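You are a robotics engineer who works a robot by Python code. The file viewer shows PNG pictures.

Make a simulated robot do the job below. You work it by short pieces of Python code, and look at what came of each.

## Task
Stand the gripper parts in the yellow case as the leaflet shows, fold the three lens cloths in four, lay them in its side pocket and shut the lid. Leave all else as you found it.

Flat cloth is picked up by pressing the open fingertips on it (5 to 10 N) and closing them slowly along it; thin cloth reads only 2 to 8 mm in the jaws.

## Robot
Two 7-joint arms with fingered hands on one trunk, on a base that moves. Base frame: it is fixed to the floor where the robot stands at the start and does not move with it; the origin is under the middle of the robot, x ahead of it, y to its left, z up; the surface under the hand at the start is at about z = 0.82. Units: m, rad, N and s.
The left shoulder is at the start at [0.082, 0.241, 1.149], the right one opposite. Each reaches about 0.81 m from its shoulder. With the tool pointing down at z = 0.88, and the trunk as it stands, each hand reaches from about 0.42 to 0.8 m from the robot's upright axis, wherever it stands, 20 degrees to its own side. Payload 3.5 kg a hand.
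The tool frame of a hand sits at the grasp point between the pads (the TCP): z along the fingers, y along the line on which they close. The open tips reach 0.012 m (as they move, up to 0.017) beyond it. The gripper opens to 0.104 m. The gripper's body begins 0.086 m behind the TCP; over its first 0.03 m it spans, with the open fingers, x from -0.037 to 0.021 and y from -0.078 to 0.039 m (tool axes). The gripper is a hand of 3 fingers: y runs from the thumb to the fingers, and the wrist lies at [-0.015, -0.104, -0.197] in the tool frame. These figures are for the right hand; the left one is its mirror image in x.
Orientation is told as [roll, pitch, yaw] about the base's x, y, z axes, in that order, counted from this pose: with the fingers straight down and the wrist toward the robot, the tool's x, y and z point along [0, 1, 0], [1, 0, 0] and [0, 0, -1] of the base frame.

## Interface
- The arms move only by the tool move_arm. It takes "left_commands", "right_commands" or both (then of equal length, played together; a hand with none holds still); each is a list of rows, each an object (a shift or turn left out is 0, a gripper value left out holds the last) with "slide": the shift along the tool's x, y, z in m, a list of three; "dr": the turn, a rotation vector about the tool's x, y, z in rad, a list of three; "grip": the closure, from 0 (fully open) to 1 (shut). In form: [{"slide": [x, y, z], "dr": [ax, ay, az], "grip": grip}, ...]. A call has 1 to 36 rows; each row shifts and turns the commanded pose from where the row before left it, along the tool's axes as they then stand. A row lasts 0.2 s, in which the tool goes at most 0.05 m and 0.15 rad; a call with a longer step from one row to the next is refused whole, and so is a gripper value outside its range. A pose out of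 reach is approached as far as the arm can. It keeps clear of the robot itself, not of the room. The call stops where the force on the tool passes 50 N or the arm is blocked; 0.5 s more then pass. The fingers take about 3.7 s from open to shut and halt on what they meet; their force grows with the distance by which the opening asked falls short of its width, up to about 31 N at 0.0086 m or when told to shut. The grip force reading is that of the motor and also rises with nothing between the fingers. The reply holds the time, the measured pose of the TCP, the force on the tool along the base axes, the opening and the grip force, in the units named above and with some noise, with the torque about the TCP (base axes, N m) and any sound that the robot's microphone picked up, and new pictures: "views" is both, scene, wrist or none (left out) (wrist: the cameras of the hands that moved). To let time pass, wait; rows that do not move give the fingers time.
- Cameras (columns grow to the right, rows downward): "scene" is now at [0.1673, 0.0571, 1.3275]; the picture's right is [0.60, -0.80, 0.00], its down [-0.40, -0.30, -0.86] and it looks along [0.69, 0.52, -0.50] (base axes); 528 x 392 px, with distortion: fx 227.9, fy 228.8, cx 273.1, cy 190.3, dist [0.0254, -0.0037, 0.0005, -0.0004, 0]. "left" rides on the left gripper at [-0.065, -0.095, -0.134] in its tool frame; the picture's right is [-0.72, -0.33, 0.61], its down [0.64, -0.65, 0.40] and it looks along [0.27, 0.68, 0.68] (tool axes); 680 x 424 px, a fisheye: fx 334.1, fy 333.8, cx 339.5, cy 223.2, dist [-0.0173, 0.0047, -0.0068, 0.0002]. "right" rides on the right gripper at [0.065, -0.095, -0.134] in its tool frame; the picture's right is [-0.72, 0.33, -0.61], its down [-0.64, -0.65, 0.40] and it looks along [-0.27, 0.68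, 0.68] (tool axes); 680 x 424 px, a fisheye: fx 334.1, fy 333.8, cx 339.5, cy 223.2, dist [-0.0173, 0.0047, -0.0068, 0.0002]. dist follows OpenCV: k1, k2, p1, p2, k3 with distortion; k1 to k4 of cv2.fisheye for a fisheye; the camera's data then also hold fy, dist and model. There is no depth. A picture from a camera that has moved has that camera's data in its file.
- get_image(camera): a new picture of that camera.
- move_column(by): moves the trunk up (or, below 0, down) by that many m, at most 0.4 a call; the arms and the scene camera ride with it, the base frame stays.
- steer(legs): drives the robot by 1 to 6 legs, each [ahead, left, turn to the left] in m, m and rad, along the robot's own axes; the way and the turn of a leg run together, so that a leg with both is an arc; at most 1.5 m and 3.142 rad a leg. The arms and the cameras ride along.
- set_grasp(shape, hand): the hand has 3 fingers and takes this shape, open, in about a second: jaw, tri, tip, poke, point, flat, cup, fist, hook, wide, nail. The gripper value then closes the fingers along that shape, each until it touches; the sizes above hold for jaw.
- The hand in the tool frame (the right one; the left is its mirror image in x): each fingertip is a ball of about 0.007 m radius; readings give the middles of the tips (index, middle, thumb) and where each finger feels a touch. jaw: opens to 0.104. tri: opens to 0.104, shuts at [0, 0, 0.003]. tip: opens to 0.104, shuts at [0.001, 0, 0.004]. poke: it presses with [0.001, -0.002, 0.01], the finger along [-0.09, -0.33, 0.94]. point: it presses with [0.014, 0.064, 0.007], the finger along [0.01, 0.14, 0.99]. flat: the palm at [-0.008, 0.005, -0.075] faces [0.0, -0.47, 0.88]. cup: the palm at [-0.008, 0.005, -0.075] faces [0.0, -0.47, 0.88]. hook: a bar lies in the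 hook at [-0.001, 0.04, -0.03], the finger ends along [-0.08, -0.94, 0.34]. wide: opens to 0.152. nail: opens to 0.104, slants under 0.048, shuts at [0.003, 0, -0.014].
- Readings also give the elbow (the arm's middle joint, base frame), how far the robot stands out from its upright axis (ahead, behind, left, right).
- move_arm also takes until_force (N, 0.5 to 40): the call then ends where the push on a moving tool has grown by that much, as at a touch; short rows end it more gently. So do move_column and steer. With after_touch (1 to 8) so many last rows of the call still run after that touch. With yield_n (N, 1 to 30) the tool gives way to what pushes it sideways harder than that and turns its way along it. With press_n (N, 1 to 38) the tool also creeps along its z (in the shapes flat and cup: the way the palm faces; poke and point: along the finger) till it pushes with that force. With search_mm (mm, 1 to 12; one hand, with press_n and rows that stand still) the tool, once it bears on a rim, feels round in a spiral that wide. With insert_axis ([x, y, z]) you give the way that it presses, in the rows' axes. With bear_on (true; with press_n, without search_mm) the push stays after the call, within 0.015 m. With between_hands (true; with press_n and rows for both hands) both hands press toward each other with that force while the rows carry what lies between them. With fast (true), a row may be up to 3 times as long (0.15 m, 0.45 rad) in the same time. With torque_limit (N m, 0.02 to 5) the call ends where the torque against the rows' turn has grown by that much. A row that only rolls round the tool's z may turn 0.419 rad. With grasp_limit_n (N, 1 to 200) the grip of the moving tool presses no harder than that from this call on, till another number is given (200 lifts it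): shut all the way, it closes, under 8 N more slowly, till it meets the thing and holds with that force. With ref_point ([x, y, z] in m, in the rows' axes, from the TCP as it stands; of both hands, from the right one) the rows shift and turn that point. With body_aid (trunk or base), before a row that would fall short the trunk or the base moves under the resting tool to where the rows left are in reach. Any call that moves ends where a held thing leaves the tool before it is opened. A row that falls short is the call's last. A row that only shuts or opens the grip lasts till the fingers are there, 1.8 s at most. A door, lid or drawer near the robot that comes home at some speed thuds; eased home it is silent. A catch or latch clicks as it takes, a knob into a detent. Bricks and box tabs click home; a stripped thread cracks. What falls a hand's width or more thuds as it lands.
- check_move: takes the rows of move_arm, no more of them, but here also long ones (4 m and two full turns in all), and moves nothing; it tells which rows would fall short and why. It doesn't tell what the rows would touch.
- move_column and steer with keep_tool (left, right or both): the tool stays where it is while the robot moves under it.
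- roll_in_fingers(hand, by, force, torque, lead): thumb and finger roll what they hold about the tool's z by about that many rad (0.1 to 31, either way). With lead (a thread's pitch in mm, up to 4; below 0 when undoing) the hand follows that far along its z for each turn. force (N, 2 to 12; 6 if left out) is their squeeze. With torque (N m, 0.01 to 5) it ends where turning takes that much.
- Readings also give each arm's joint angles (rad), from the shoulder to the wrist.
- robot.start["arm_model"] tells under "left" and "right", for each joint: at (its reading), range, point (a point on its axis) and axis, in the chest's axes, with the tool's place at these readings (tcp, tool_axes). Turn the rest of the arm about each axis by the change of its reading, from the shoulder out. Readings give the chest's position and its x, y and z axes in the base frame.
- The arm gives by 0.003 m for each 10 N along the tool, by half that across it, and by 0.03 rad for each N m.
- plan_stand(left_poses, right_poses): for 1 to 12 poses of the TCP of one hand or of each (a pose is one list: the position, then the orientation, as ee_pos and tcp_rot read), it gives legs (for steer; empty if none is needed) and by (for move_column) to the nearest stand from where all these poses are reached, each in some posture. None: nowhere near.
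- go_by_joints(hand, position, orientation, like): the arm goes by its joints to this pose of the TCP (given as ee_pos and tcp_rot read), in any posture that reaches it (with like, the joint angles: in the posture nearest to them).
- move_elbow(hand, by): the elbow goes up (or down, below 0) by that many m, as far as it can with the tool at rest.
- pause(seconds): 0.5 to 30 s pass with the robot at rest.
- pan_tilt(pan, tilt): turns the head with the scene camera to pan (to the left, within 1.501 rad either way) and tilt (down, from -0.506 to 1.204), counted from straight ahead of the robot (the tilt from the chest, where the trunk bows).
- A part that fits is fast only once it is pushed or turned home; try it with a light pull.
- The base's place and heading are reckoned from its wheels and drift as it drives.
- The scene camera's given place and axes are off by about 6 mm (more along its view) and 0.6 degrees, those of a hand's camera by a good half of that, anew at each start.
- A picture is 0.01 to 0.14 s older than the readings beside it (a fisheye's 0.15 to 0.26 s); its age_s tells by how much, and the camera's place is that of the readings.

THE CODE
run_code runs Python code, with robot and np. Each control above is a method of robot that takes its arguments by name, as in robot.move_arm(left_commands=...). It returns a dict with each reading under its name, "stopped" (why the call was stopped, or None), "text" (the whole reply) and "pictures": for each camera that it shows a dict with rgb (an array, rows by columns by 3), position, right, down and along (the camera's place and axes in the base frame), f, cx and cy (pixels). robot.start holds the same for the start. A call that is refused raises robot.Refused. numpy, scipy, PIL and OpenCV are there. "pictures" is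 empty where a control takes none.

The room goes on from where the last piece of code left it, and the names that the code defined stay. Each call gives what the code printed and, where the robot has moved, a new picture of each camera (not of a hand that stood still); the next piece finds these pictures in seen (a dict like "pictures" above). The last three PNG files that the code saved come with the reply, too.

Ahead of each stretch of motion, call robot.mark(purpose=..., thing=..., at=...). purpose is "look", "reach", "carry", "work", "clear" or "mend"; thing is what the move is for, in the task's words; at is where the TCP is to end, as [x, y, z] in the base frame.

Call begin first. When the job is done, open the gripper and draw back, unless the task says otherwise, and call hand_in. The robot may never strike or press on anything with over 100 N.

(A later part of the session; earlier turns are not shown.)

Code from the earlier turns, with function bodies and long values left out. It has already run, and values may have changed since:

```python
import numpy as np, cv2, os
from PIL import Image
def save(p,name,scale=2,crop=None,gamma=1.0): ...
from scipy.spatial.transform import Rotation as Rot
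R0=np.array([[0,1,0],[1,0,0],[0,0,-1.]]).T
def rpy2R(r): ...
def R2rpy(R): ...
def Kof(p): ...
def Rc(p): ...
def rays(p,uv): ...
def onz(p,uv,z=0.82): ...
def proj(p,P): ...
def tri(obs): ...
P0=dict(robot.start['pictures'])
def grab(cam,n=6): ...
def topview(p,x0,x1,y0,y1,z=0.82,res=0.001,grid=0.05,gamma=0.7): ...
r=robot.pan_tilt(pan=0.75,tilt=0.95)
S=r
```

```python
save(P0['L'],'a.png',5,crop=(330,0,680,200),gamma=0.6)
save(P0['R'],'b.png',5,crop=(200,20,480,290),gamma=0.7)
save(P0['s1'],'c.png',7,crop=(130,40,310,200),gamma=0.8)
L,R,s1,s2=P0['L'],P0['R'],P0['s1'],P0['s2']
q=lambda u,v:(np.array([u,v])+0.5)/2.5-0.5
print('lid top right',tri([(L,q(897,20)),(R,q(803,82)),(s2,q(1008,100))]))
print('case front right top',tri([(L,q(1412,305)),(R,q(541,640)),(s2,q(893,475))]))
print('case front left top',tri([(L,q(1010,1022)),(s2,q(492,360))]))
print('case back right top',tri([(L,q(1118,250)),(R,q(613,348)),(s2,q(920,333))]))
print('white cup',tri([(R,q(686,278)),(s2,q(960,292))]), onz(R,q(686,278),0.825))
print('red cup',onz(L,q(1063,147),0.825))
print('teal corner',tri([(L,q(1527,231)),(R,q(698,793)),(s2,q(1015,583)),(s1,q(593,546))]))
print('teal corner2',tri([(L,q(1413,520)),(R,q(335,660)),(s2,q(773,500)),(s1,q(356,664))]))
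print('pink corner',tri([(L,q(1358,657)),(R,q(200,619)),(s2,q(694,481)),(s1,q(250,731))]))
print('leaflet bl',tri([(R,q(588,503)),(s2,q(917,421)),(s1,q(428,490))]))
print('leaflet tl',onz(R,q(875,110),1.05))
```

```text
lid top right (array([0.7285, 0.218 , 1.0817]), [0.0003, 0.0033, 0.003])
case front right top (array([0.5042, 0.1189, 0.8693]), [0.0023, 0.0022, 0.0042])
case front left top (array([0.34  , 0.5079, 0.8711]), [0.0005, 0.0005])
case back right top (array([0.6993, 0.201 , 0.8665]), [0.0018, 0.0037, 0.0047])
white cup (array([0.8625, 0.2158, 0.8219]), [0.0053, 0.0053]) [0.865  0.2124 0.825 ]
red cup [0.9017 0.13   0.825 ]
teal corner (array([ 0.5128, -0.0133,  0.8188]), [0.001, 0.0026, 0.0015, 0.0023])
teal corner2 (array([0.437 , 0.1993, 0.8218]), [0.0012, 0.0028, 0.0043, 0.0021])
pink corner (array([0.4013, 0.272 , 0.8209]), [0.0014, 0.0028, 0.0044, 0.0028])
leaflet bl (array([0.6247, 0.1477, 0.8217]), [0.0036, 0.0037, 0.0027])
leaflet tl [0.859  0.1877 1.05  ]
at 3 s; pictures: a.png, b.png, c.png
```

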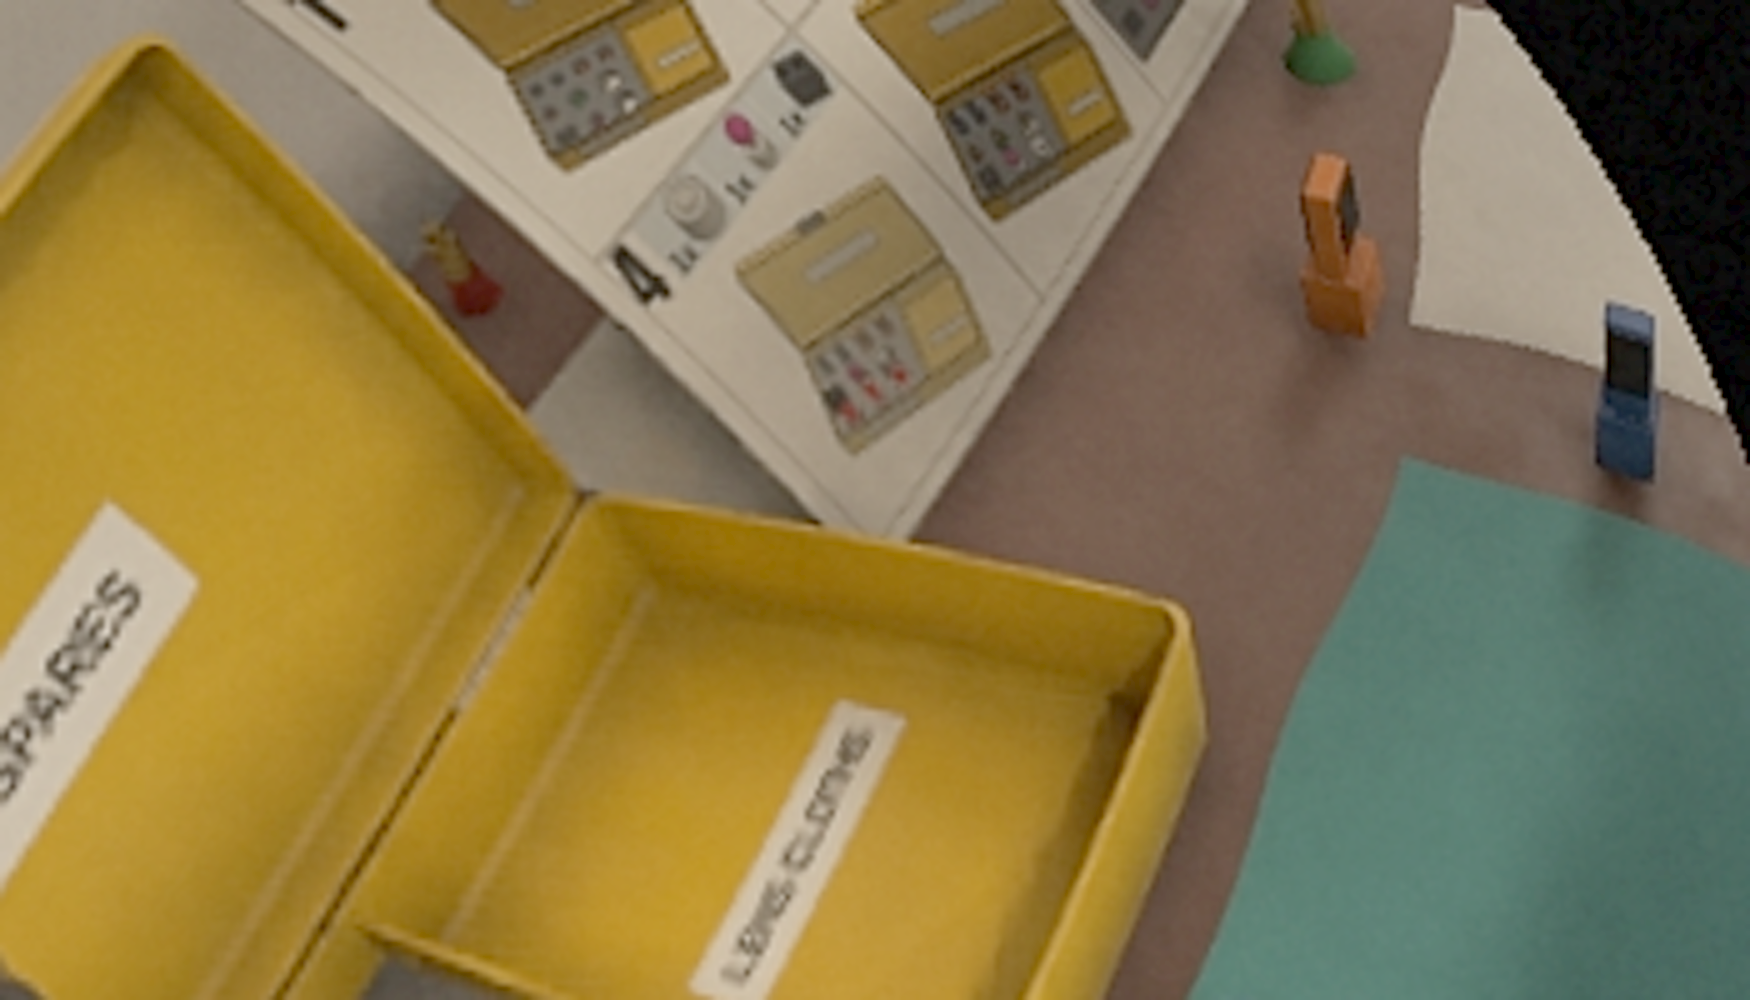

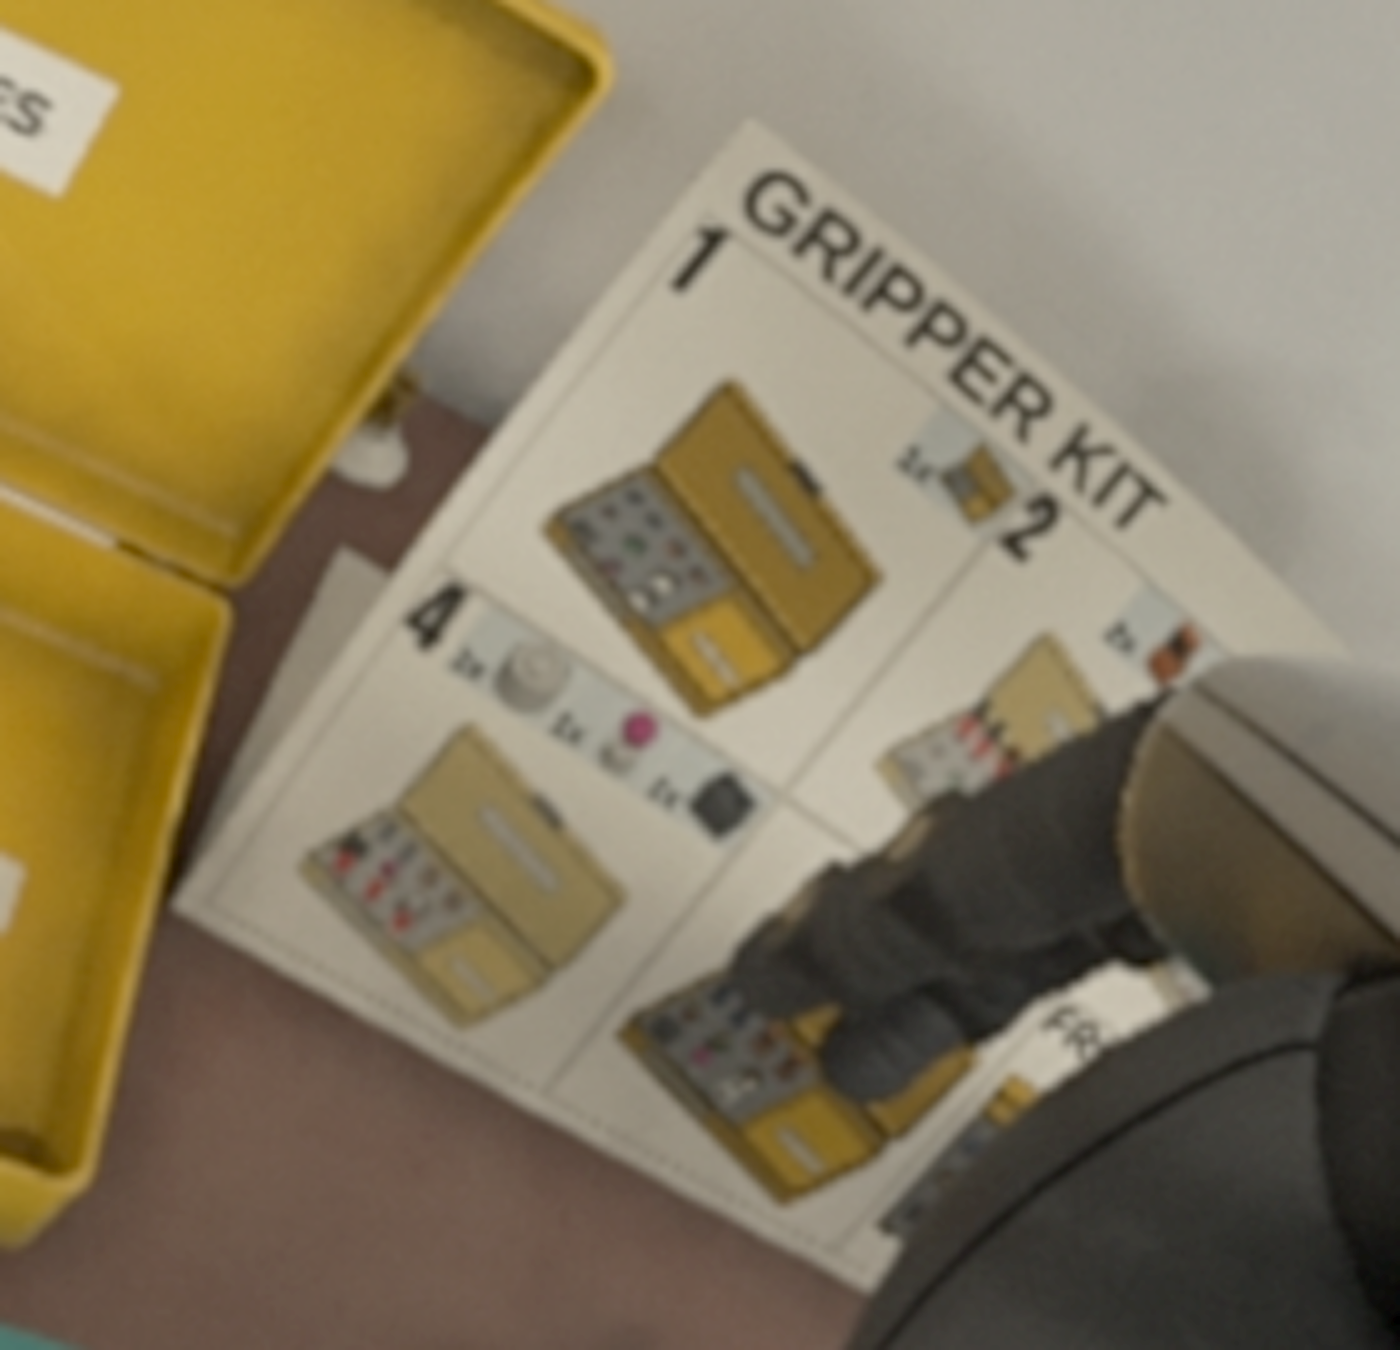

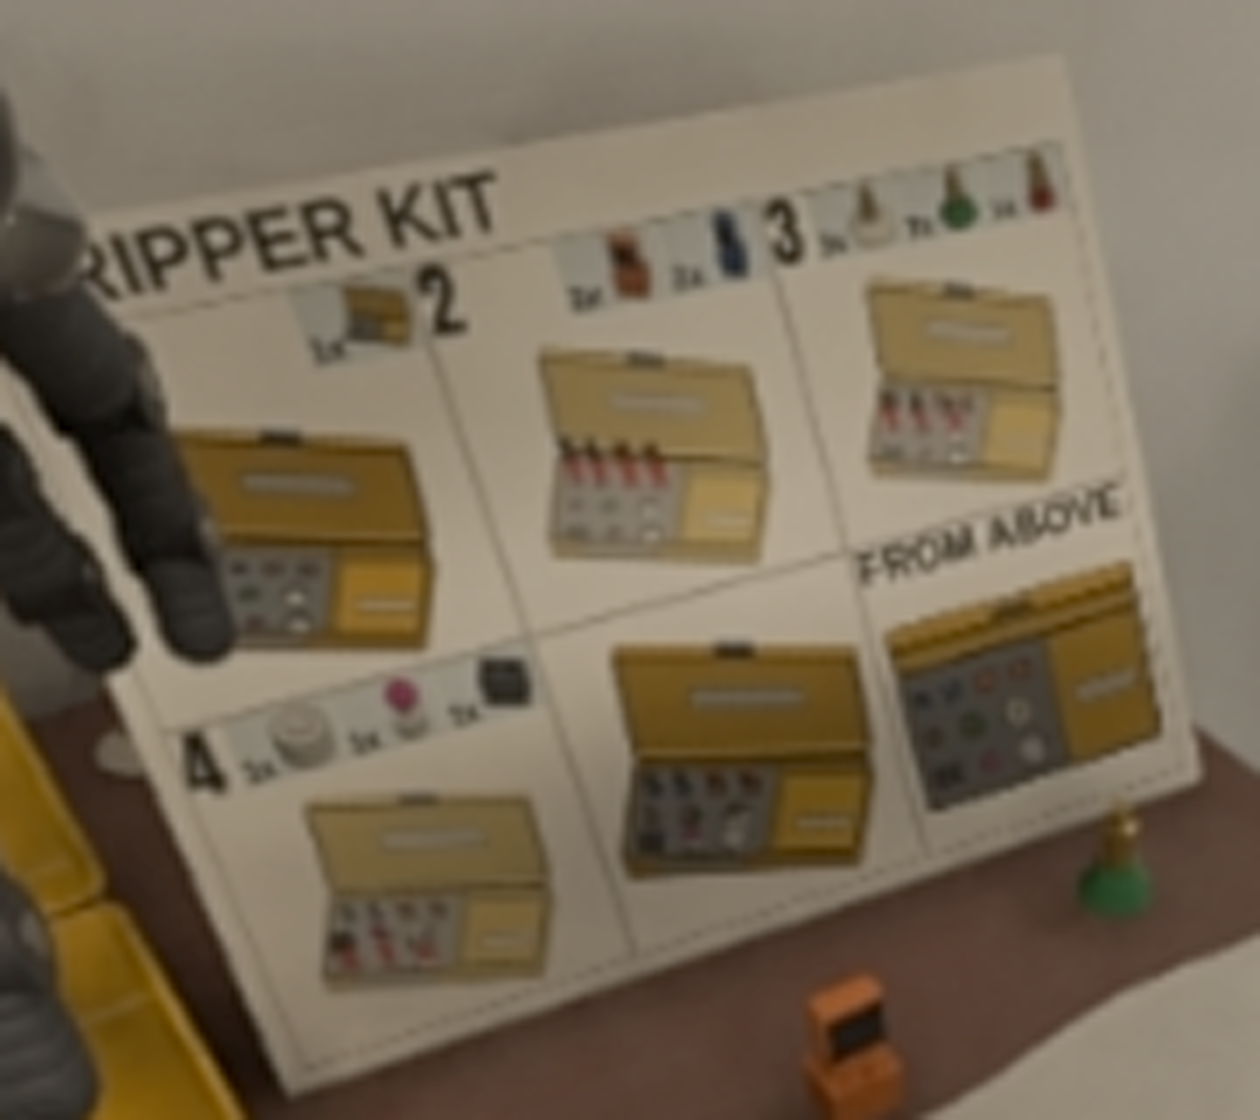

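```python
TH=np.radians(22.8)
RT=Rot.from_euler('z',TH).as_matrix()
def T(P): return np.array(P,float)@RT      # base->table
def B(P): return np.array(P,float)@RT.T    # table->base
def plane(p,a,b):
    d=rays(p,[a,b]); n=np.cross(d[0],d[1]); return n/np.linalg.norm(n),np.array(p['position'])
def hit(p,uv,n,o):
    d=rays(p,uv)[0]; c=np.array(p['position']); return c+d*((o-c)@n)/(d@n)
cr=lambda u,v,s,x0,y0:(np.array([u,v])+0.5)/s-0.5+[x0,y0]
n,o=plane(L,cr(240,0,5,330,0),cr(845,538,5,330,0))
tl=hit(R,cr(752,118,5,200,20),n,o); bl=hit(R,cr(172,905,5,200,20),n,o)
print('tl',tl,T(tl),'bl',bl,T(bl),np.linalg.norm(tl-bl))
br=onz(s1,cr(1202,780,7,130,40),0.82); print('br',br,T(br),np.linalg.norm(br-bl))
nl=np.cross(br-bl,tl-bl); nl/=np.linalg.norm(nl); tr=hit(s1,cr(1062,52,7,130,40),nl,bl); print('tr',tr,T(tr),nl)
print('foot corner',T(onz(R,cr(342,546,5,200,20))), T(onz(L,cr(605,318,5,330,0))),T(onz(L,cr(528,412,5,330,0))))
print('table back',T(onz(R,cr(425,390,5,200,20))),T(onz(R,cr(490,428,5,200,20))),T(onz(L,cr(470,190,5,330,0))))
print('table corner fr',T(onz(s1,q(990,541))),'right edge',T(onz(s1,q(757,365))),'front',T(onz(s1,q(495,975))),'left',T(onz(s2,q(490,385))),T(onz(s2,q(368,535))))
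print('red',T(onz(L,cr(476,298,5,330,0),0.825)),'white',T(onz(R,cr(368,460,5,200,20),0.825)))
print('bench corner', T(onz(s1,q(817,152),0.9)),T(onz(s1,q(1215,303),0.9)))
def tview(p,u0,u1,v0,v1,z=0.82,res=0.001,grid=0.05,gamma=0.7):
    pp=dict(p); 
    for k in('position','right','down','along'): pp[k]=T(p[k])
    return topview(pp,u0,u1,v0,v1,z,res,grid,gamma)
Image.fromarray(tview(L,0.2,1.0,-0.6,0.45,res=0.0008)).save('t1.png')
Image.fromarray(tview(R,0.2,1.0,-0.6,0.45,res=0.0008)).save('t2.png')
```

```text
tl [0.777  0.181  1.0825] [ 0.7865 -0.1343  1.0825] bl [0.6197 0.1474 0.8331] [ 0.6284 -0.1043  0.8331] 0.29681506004434843
br [ 0.7202 -0.255   0.82  ] [ 0.5652 -0.5142  0.82  ] 0.414951177803288
tr [ 0.8814 -0.2245  1.0738] [ 0.7256 -0.5486  1.0738] [-0.8112 -0.2204  0.5416]
foot corner [ 0.8266 -0.1378  0.82  ] [ 0.809 -0.223  0.82 ] [ 0.8188 -0.1646  0.82  ]
table back [ 0.9463 -0.1575  0.82  ] [ 0.9444 -0.193   0.82  ] [ 0.936  -0.3118  0.82  ]
table corner fr [ 0.229  -0.5326  0.82  ] right edge [ 0.5835 -0.536   0.82  ] front [0.2253 0.0059 0.82  ] left [0.5166 0.3595 0.82  ] [0.3069 0.3628 0.82  ]
red [ 0.8806 -0.2273  0.825 ] white [ 0.8763 -0.1379  0.825 ]
bench corner [ 0.9074 -0.9612  0.9   ] [ 0.2598 -0.9908  0.9   ]
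at 3 s; pictures: t1.png, t2.png
```

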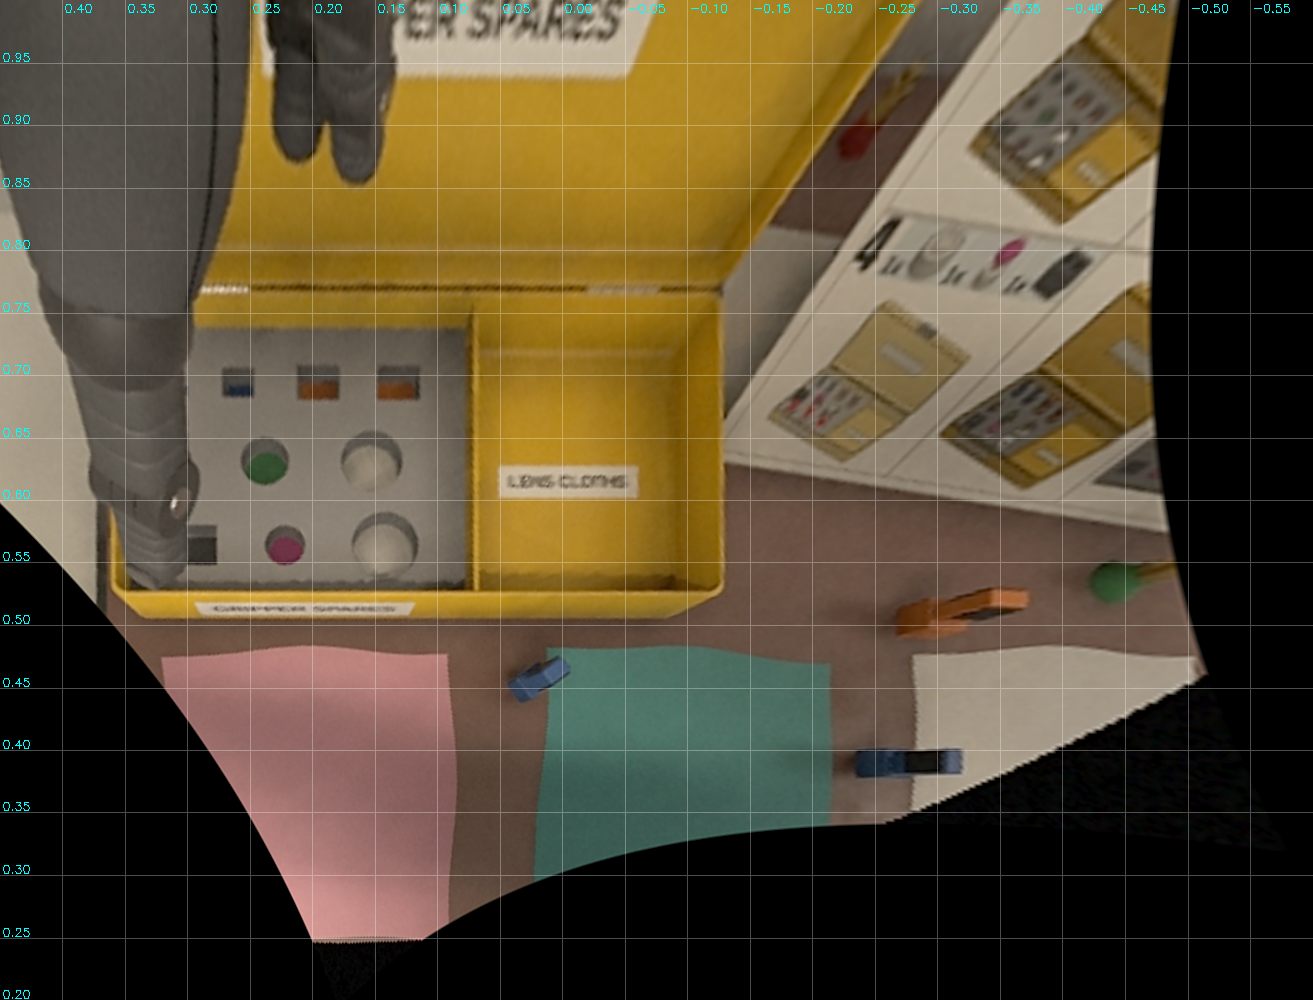

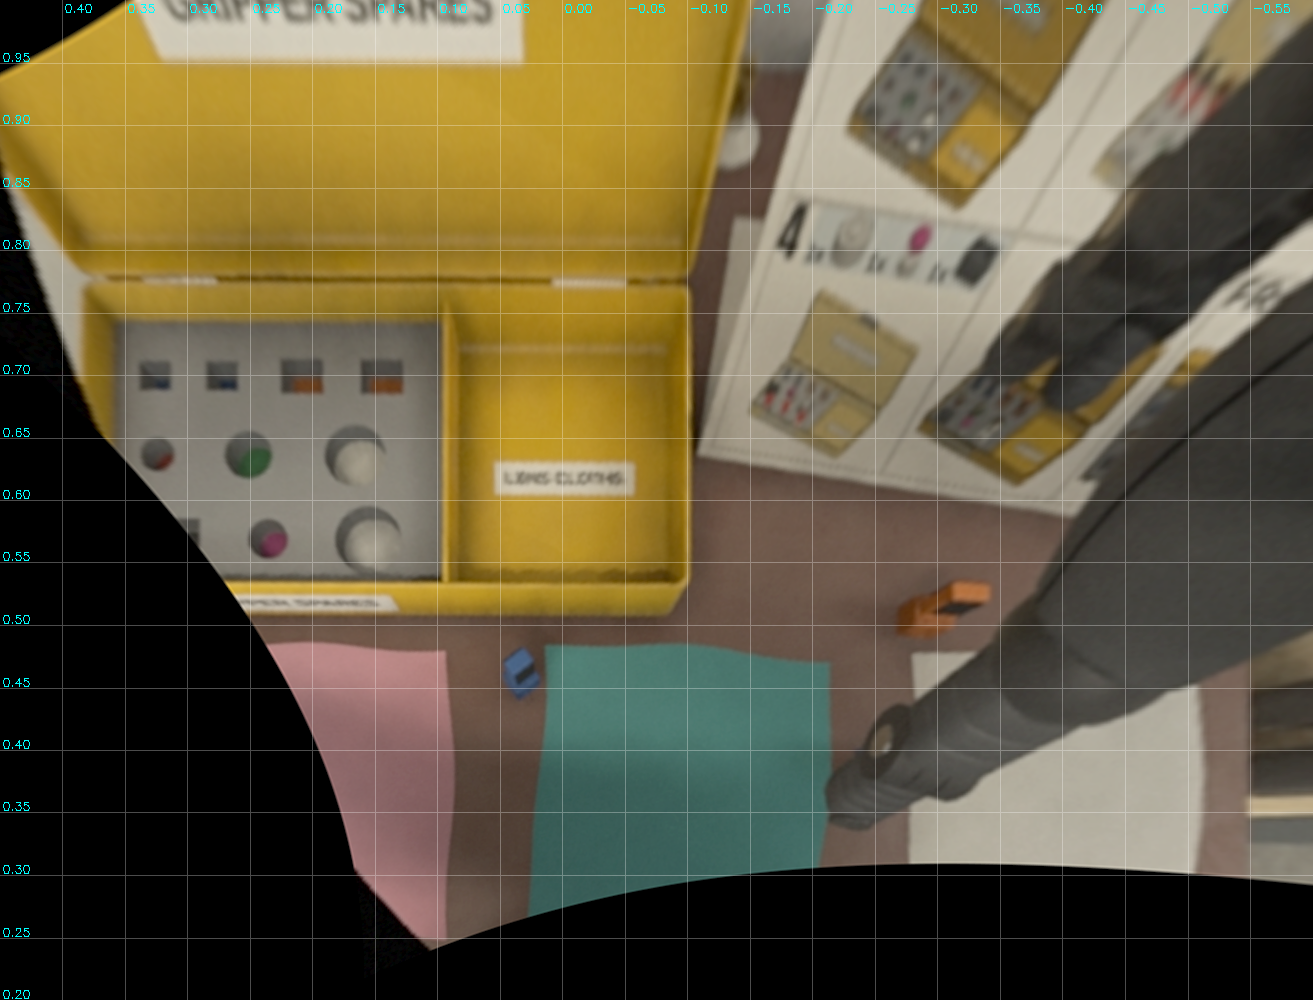

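```python
print('wall foot',T(onz(s2,q(5,107),0)),T(onz(s2,q(300,177),0)),T(onz(s2,q(570,237),0)))
print('wall foot L',T(onz(L,q(540,1055),0)),T(onz(L,q(672,828),0)))
print('bench leg',T(onz(s1,q(955,600),0)),T(onz(s1,q(822,770),0)))
print('bench tri?', )
save(s2,'a.png',3,gamma=0.6)
save(L,'b.png',2.5,gamma=0.6)
AM=robot.start['arm_model']
```

```text
wall foot [1.9657 4.1952 0.    ] [1.9512 2.4287 0.    ] [1.9608 1.1321 0.    ]
wall foot L [1.7178 1.7087 0.    ] [1.7494 0.9171 0.    ]
bench leg [ 0.3129 -1.0703  0.    ] [ 0.2396 -0.5136  0.    ]
bench tri?
at 3 s; pictures: a.png, b.png
```

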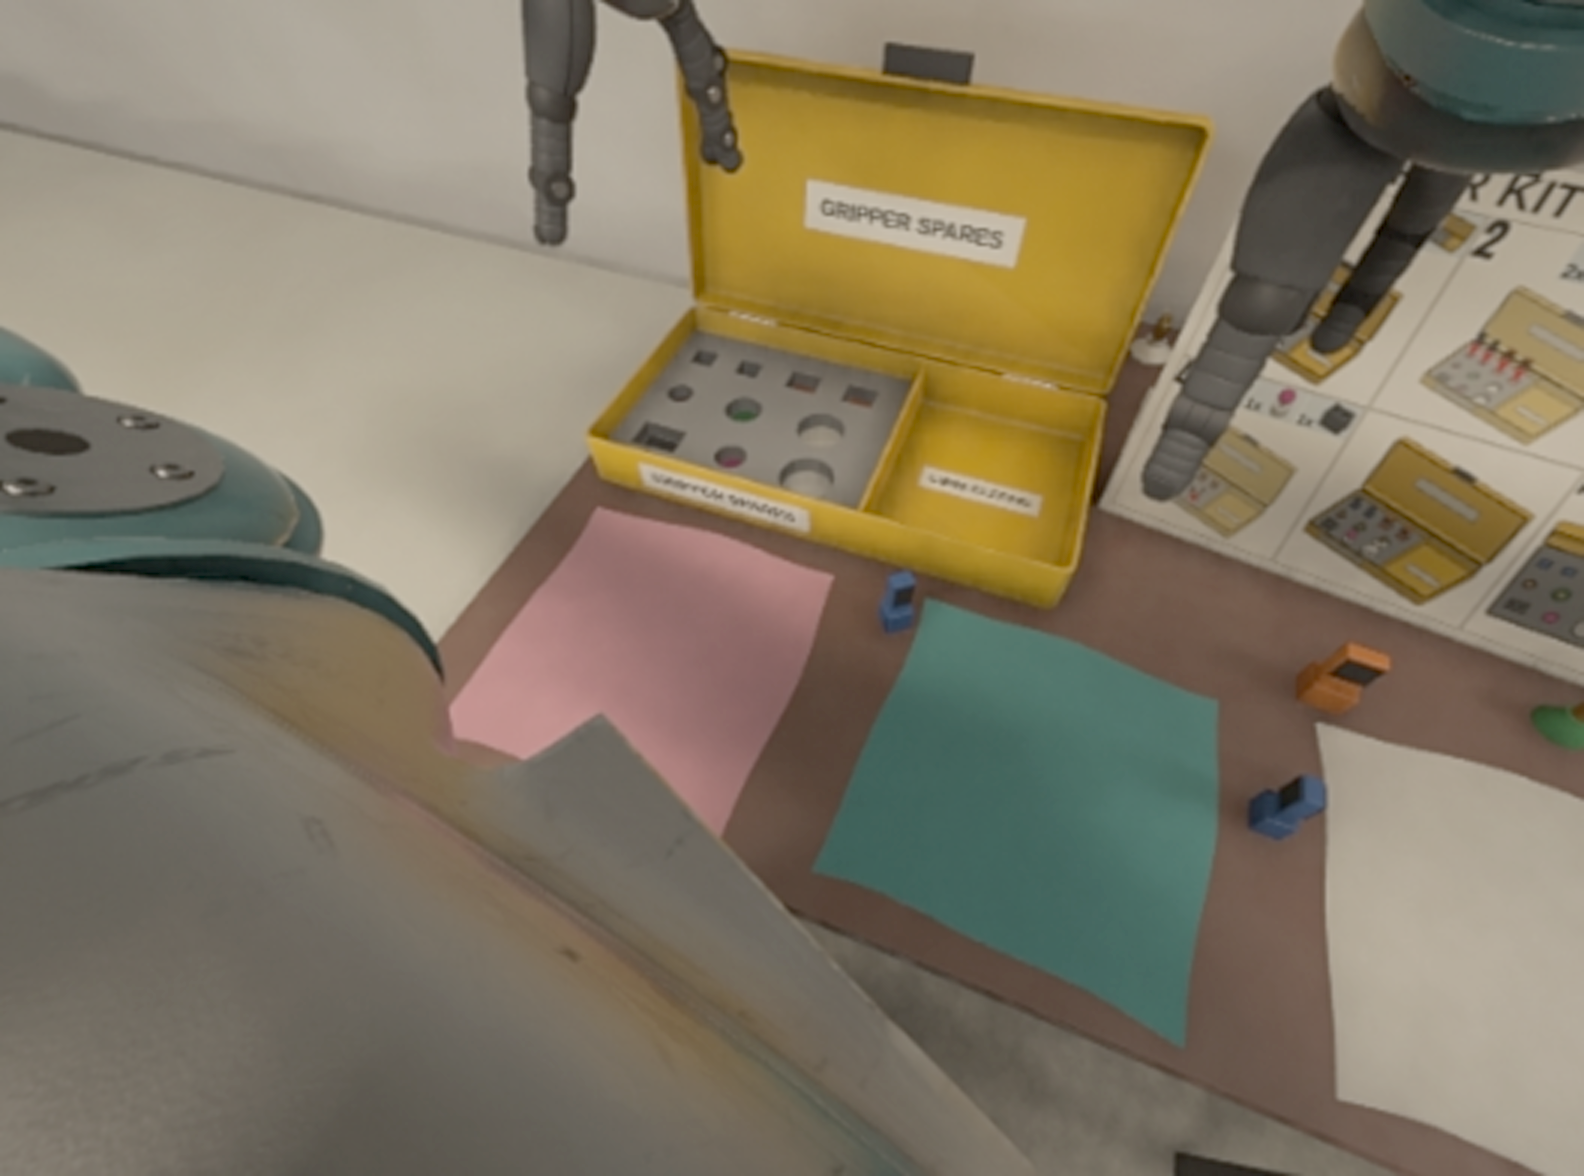

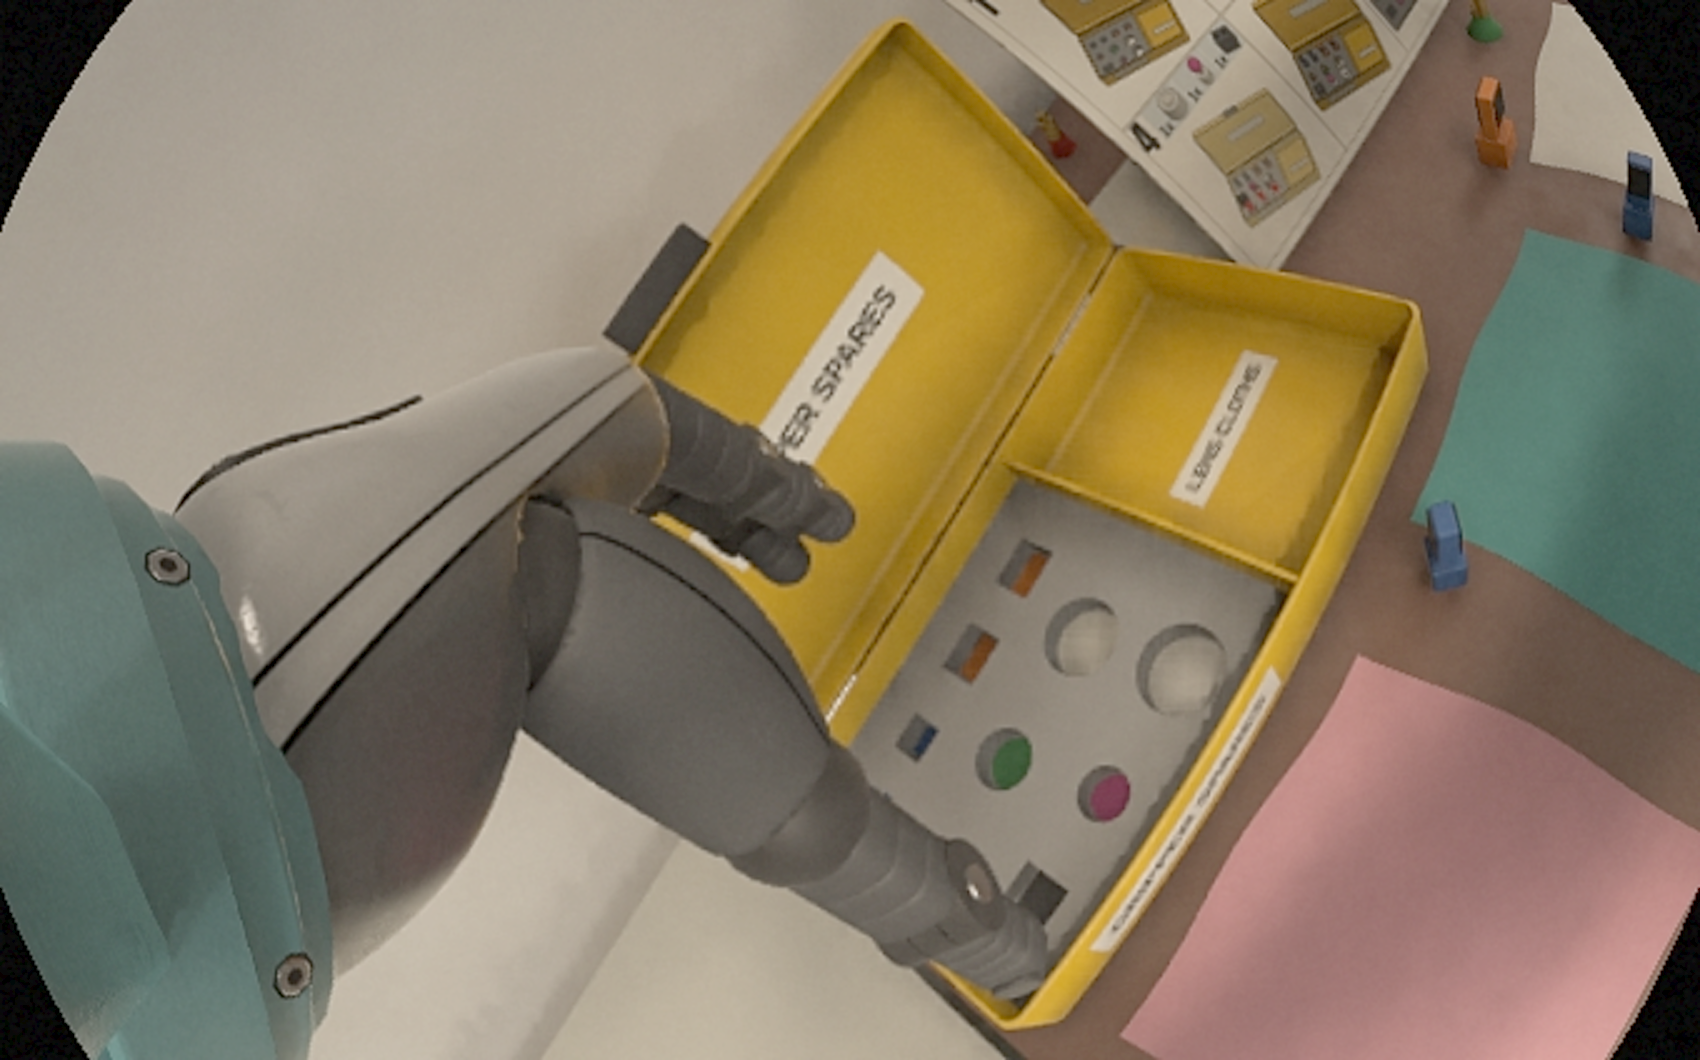

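```python
from scipy.optimize import least_squares
from scipy.spatial.transform import Slerp
def chest(St=None):
    St=St or S; return np.array(St['chest position']),np.array(St['chest axes']).T
def fk(h,qq,ch=None):
    m=AM[h]; Rr=np.eye(3); t=np.zeros(3); pts=[]
    for i in range(7):
        pt=np.array(m['point'][i]); ax=np.array(m['axis'][i]); ax=ax/np.linalg.norm(ax)
        pts.append(Rr@pt+t)
        Ri=Rot.from_rotvec(ax*(qq[i]-m['at'][i])).as_matrix()
        t=Rr@(pt-Ri@pt)+t; Rr=Rr@Ri
    p=Rr@np.array(m['tcp'])+t; Rt=Rr@np.array(m['tool_axes']).T
    c,Cx=ch or chest()
    return Cx@p+c,Cx@Rt,np.array(pts)@Cx.T+c
for h in('left','right'):
    p,Rt,pts=fk(h,S[h+'_joint angles']); print(p,S[h+'_ee_pos'],R2rpy(Rt)); print(pts)
def pose(h,St=None):
    St=St or S; return np.array(St[h+'_ee_pos']),rpy2R(St[h+'_tcp_rot'])
def Ry(yaw,pitch=0,roll=0):
    # yaw (deg, table frame); pitch>0 leans the fingers back toward the wrist
    return RT@Rot.from_euler('xyz',np.radians([roll,pitch,yaw])).as_matrix()@R0
def longrow(p0,Ra,p1,Rb):
    return {'slide':list(map(float,Ra.T@(p1-p0))),'dr':list(map(float,Rot.from_matrix(Ra.T@Rb).as_rotvec()))}
def chk(h,wps):
    p,Ra=pose(h); rows=[]
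    for p1,Rb in wps:
        rows.append(longrow(p,Ra,np.array(p1),Rb)); p,Ra=np.array(p1),Rb
    r=robot.check_move(**{h+'_commands':rows}); return r
r=chk('left',[(B([0.455,0.035,0.95]),Ry(35)),(B([0.455,0.035,0.865]),Ry(35)),(B([0.455,0.035,0.95]),Ry(35)),(B([0.675,0.255,0.95]),Ry(0)),(B([0.675,0.255,0.87]),Ry(0))]); print(r.keys()); print(r['text'])
r=chk('right',[(B([0.505,-0.285,0.95]),Ry(20)),(B([0.505,-0.285,0.865]),Ry(20)),(B([0.505,-0.285,0.95]),Ry(20)),(B([0.675,0.135,0.95]),Ry(0)),(B([0.675,0.135,0.87]),Ry(0))]); print(r['text'])
```

```text
[0.3652 0.3892 1.1121] [0.3652, 0.3893, 1.1119] [ 0.0055 -0.0021 -0.0026]
[[0.0824 0.1735 1.1491]
 [0.0824 0.2405 1.1491]
 [0.0569 0.325  1.169 ]
 [0.0217 0.5262 1.2297]
 [0.105  0.5023 1.265 ]
 [0.2604 0.4035 1.3091]
 [0.2936 0.4037 1.2653]]
[0.4024 0.0756 1.1279] [0.4023, 0.0756, 1.1279] [-0.0008 -0.0018  0.0024]
[[ 0.0824 -0.1735  1.1491]
 [ 0.0824 -0.2405  1.1491]
 [ 0.1616 -0.2412  1.1928]
 [ 0.3443 -0.2143  1.2991]
 [ 0.3459 -0.1225  1.3171]
 [ 0.2976  0.0604  1.325 ]
 [ 0.3308  0.0605  1.2812]]
dict_keys(['stopped', 'text', 'left hand would fall short', 'left fingertips at the last pose, as now bent (base frame)', 'pictures'])
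left hand would fall short: row 1, 2, 3 (row 1: joint 4 at its end (1 is at the shoulder); short by 0.173 m and 0.716 rad; another posture of the arm reaches the last pose; with body_aid the robot looks for a place from which the rows are in reach)
left fingertips at the last pose, as now bent (base frame): [[0.579, 0.514, 0.867], [0.573, 0.53, 0.866], [0.469, 0.474, 0.868]]
right hand would fall short: row 4, 5 (row 4: joint 2 at its end (1 is at the shoulder); short by 0.173 m and 0.14 rad; no clear posture reaches the last pose from here; it does with the base 0.0 m ahead and 0.2 to the left and the trunk moved by -0.15; with body_aid the robot looks for a place from which the rows are in reach)
right fingertips at the last pose, as now bent (base frame): [[0.622, 0.414, 0.867], [0.629, 0.398, 0.866], [0.516, 0.363, 0.868]]
at 3 s; pictures: scene
```

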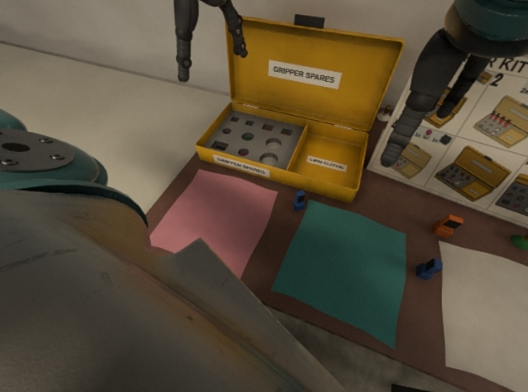

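```python
def fkfast(h,qq,ch):
    m=AMn[h]; Rr=np.eye(3); t=np.zeros(3); pts=np.zeros((7,3)); axs=np.zeros((7,3))
    for i in range(7):
        pt=m['point'][i]; K=m['K'][i]; a=qq[i]-m['at'][i]
        pts[i]=Rr@pt+t; axs[i]=Rr@m['axis'][i]
        Ri=np.eye(3)+np.sin(a)*K+(1-np.cos(a))*m['K2'][i]
        t=Rr@(pt-Ri@pt)+t; Rr=Rr@Ri
    c,Cx=ch
    return Cx@(Rr@m['tcp']+t)+c,Cx@Rr@m['ta'],pts@Cx.T+c,axs@Cx.T
AMn={}
for h in('left','right'):
    m=AM[h]; ax=np.array(m['axis']); ax/=np.linalg.norm(ax,axis=1,keepdims=True)
    K=[np.array([[0,-a[2],a[1]],[a[2],0,-a[0]],[-a[1],a[0],0]]) for a in ax]
    U,_,Vt=np.linalg.svd(np.array(m['tool_axes']).T)
    AMn[h]=dict(point=np.array(m['point']),axis=ax,K=K,K2=[k@k for k in K],at=np.array(m['at']),tcp=np.array(m['tcp']),ta=U@Vt,lo=np.array(m['range'])[:,0],hi=np.array(m['range'])[:,1])
def ik(h,p,Rt,q0,ch,it=60,center=0.0):
    m=AMn[h]; qq=np.array(q0,float)
    for k in range(it):
        pp,RR,pts,axs=fkfast(h,qq,ch)
        e=np.r_[p-pp,0.3*cv2.Rodrigues(Rt@RR.T)[0].ravel()]
        if np.linalg.norm(e)<2e-4 and (center==0 or k>15): break
        J=np.r_[np.cross(axs,pp-pts).T,0.3*axs.T]
        Jp=J.T@np.linalg.inv(J@J.T+1e-4*np.eye(6)); dq=Jp@e
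        if center:
            g=np.clip(0.35-(qq-m['lo']),0,None)-np.clip(0.35-(m['hi']-qq),0,None)
            dq+=(np.eye(7)-Jp@J)@g*center
        s=np.abs(dq).max(); 
        if s>0.3: dq*=0.3/s
        qq=np.clip(qq+dq,m['lo'],m['hi'])
    pp,RR,pts,axs=fkfast(h,qq,ch)
    err=np.linalg.norm(np.r_[p-pp,0.3*cv2.Rodrigues(Rt@RR.T)[0].ravel()])
    return qq,err,min((qq-m['lo']).min(),(m['hi']-qq).min()),pts
for e in(0.035,0.5,1,1.5,2,2.3,2.51):
    qq=AMn['left']['at'].copy(); qq[3]=e; pts=fkfast('left',qq,chest())[2]; print(e,np.linalg.norm(pts[5]-pts[1]))
def stance(u,v,head,dz=0):
    # chest in base frame for a stance given in the table frame
    Rz=RT@Rot.from_euler('z',np.radians(head)).as_matrix()
    return B([u,v,0])+Rz@np.array([0.0638,0,1.1526+dz]), Rz@np.array(robot.start['chest axes']).T
def test(h,ch,L_):
    q0=AMn[h]['at'] if h=='left' else AMn['left']['at']*np.array([1,1,1,1,1,1,1])
    out=[]
    for nm,P,yaw in L_:
        best=None
        for q0 in SEED[h]:
            qq,err,mg,pts=ik(h,B(P),Ry(yaw),q0,ch,center=0.3)
            if best is None or (err<2e-3,mg)>(best[1]<2e-3,best[2]): best=(qq,err,mg,pts)
        print(h,nm,'err %.3f mg %.2f'%best[1:3],best[0].round(2),'elb',T(best[3][3]).round(2))
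SEED={'left':[AMn['left']['at'],[1.2,1.0,-0.8,1.5,1.5,-1.2,0.5]],'right':[AMn['right']['at'],[1.2,1.0,-0.8,1.5,-1.5,1.2,-0.5]]}
LL=[('b1',[.455,.035,.865],35),('b1 hi',[.455,.035,.95],35),('b1w',[.455,.035,.865],-55),('b2',[.39,-.245,.865],-90),('b2w',[.39,-.245,.865],0),('or',[.505,-.285,.865],20),('orw',[.505,-.285,.865],-70),('pb',[.675,.305,.88],0),('po',[.675,.135,.88],0)]
test('left',stance(0,0,-22.8),LL)
print(); test('left',stance(-0.03,0.0,-10),LL);  test('right',stance(-0.03,0.0,-10),LL)
```

```text
0.035 0.5809465985533466
0.5 0.576232566247571
1 0.536665850390776
1.5 0.46380619446143545
2 0.36222915241891696
2.3 0.290113826510158
2.51 0.23575103991622867
left b1 err 0.000 mg 0.01 [ 1.61  0.66 -1.78  2.3   0.99 -2.    2.63] elb [0.47 0.24 1.11]
left b1 hi err 0.000 mg 0.05 [ 1.97  0.66 -1.81  2.35  1.33 -1.95  2.64] elb [0.46 0.24 1.2 ]
left b1w err 0.000 mg 0.09 [ 0.87  1.21 -0.98  2.42  0.84 -1.07  0.63] elb [0.36 0.41 1.06]
left b2 err 0.000 mg 0.66 [ 1.24  0.26 -1.27  1.76  0.98 -1.16  0.21] elb [0.43 0.13 1.01]
left b2w err 0.000 mg 0.05 [ 1.39 -0.11 -1.53  1.61  0.62 -1.96  1.95] elb [0.4  0.02 1.05]
left or err 0.000 mg 0.07 [ 1.44 -0.33 -1.39  0.83  0.55 -1.76  1.82] elb [ 0.37 -0.03  1.07]
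left orw err 0.000 mg 0.54 [ 1.34  0.14 -1.25  1.32  0.93 -1.08  0.3 ] elb [0.43 0.09 1.04]
left pb err 0.000 mg 0.82 [ 0.88  1.49 -0.89  1.69  1.05 -0.89  0.78] elb [0.33 0.45 1.13]
left po err 0.000 mg 0.71 [ 1.13  1.09 -1.01  1.79  0.75 -1.29  1.07] elb [0.4  0.37 1.07]

left b1 err 0.000 mg 0.00 [ 1.48  0.41 -1.58  1.98  0.81 -2.    2.26] elb [0.38 0.27 1.07]
left b1 hi err 0.000 mg 0.07 [ 1.84  0.41 -1.68  2.03  1.17 -1.94  2.34] elb [0.39 0.26 1.17]
left b1w err 0.000 mg 0.41 [ 1.08  0.81 -1.08  2.1   0.94 -1.16  0.38] elb [0.31 0.39 1.02]
left b2 err 0.000 mg 0.36 [ 1.31 -0.05 -1.31  1.37  1.14 -1.09 -0.09] elb [0.36 0.13 1.03]
left b2w err 0.000 mg 0.04 [ 1.36 -0.36 -1.51  1.29  0.53 -1.77  1.7 ] elb [0.32 0.05 1.05]
left or err 0.536 mg 0.00 [-1.15  2.57  1.24  1.6   1.22 -1.66  2.55] elb [0.38 0.32 1.2 ]
left orw err 0.000 mg 0.08 [ 1.45 -0.32 -1.29  0.65  1.19 -0.93 -0.14] elb [0.34 0.06 1.08]
left pb err 0.000 mg 0.94 [ 1.22  0.95 -0.98  1.33  0.94 -1.07  0.53] elb [0.31 0.42 1.07]
left po err 0.000 mg 0.76 [ 1.33  0.63 -1.12  1.36  0.72 -1.24  0.87] elb [0.36 0.33 1.06]
right b1 err 0.000 mg 0.50 [ 1.42  0.1  -1.5   1.66 -2.35  1.17 -2.31] elb [ 0.29 -0.3   1.05]
right b1 hi err 0.000 mg 0.51 [ 1.83  0.1  -1.67  1.7  -2.02  1.06 -2.17] elb [ 0.31 -0.31  1.17]
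right b1w err 0.022 mg 0.00 [ 1.68 -0.4  -1.83  1.08 -1.98  1.78 -0.83] elb [ 0.3  -0.16  1.13]
right b2 err 0.000 mg 0.30 [ 1.94  0.32 -2.09  1.87 -1.67  1.71 -0.23] elb [ 0.29 -0.37  1.19]
right b2w err 0.000 mg 0.21 [ 1.75  0.91 -1.93  2.31 -2.48  1.17 -1.66] elb [ 0.18 -0.51  1.14]
right or err 0.000 mg 0.43 [ 1.72  0.84 -1.82  1.74 -1.98  0.73 -2.57] elb [ 0.19 -0.49  1.14]
right orw err 0.000 mg 0.39 [ 1.81  0.39 -1.95  1.54 -2.02  1.62 -0.88] elb [ 0.28 -0.39  1.16]
right pb err 0.412 mg 0.06 [ 1.58 -0.35 -1.74  0.47 -2.27  1.17 -1.84] elb [ 0.3  -0.17  1.1 ]
right po err 0.252 mg 0.06 [ 1.58 -0.34 -1.66  0.33 -2.19  1.05 -2.15] elb [ 0.3  -0.17  1.1 ]
at 3 s; pictures: none, as the robot has not moved
```

```python
def tile(p,Pc,half=0.05,size=420,gamma=0.7,draw=None):
    # virtual pinhole view, upright, centred on base point Pc
    o=np.array(p['position']); a=np.array(Pc)-o; D=np.linalg.norm(a); a/=D
    rr=np.cross(a,[0,0,1.]); rr/=np.linalg.norm(rr); dd=np.cross(a,rr)
    vc=dict(position=o,right=rr,down=dd,along=a,f=size/2/half*D,fy=size/2/half*D,cx=size/2-.5,cy=size/2-.5,dist=np.zeros(5),model='radial')
    g=(np.arange(size)-size/2+.5)/vc['f']; X,Y=np.meshgrid(g,g)
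    P=o+(a[None]+X.ravel()[:,None]*rr+Y.ravel()[:,None]*dd)
    uv=proj(p,P).reshape(size,size,2).astype(np.float32)
    im=cv2.remap(p['rgb'],uv[...,0],uv[...,1],cv2.INTER_CUBIC)
    vc['rgb']=(255*(im/255.)**gamma).astype(np.uint8)
    return vc
def sheet(ims,name,cols=4):
    ims=[i['rgb'] if isinstance(i,dict) else i for i in ims]
    while len(ims)%cols: ims.append(np.zeros_like(ims[0]))
    Image.fromarray(np.vstack([np.hstack(ims[i:i+cols]) for i in range(0,len(ims),cols)])).save(name)
TL={}
for nm,P in(('b1',[.458,.033,.845]),('b2',[.39,-.245,.845]),('or',[.505,-.285,.845])):
    TL[nm]=[tile(p,B(P),0.045,400) for p in(L,R,s1,s2)]
sheet(TL['b1']+TL['b2']+TL['or'],'a.png')
```

```text
at 3 s; pictures: a.png
```

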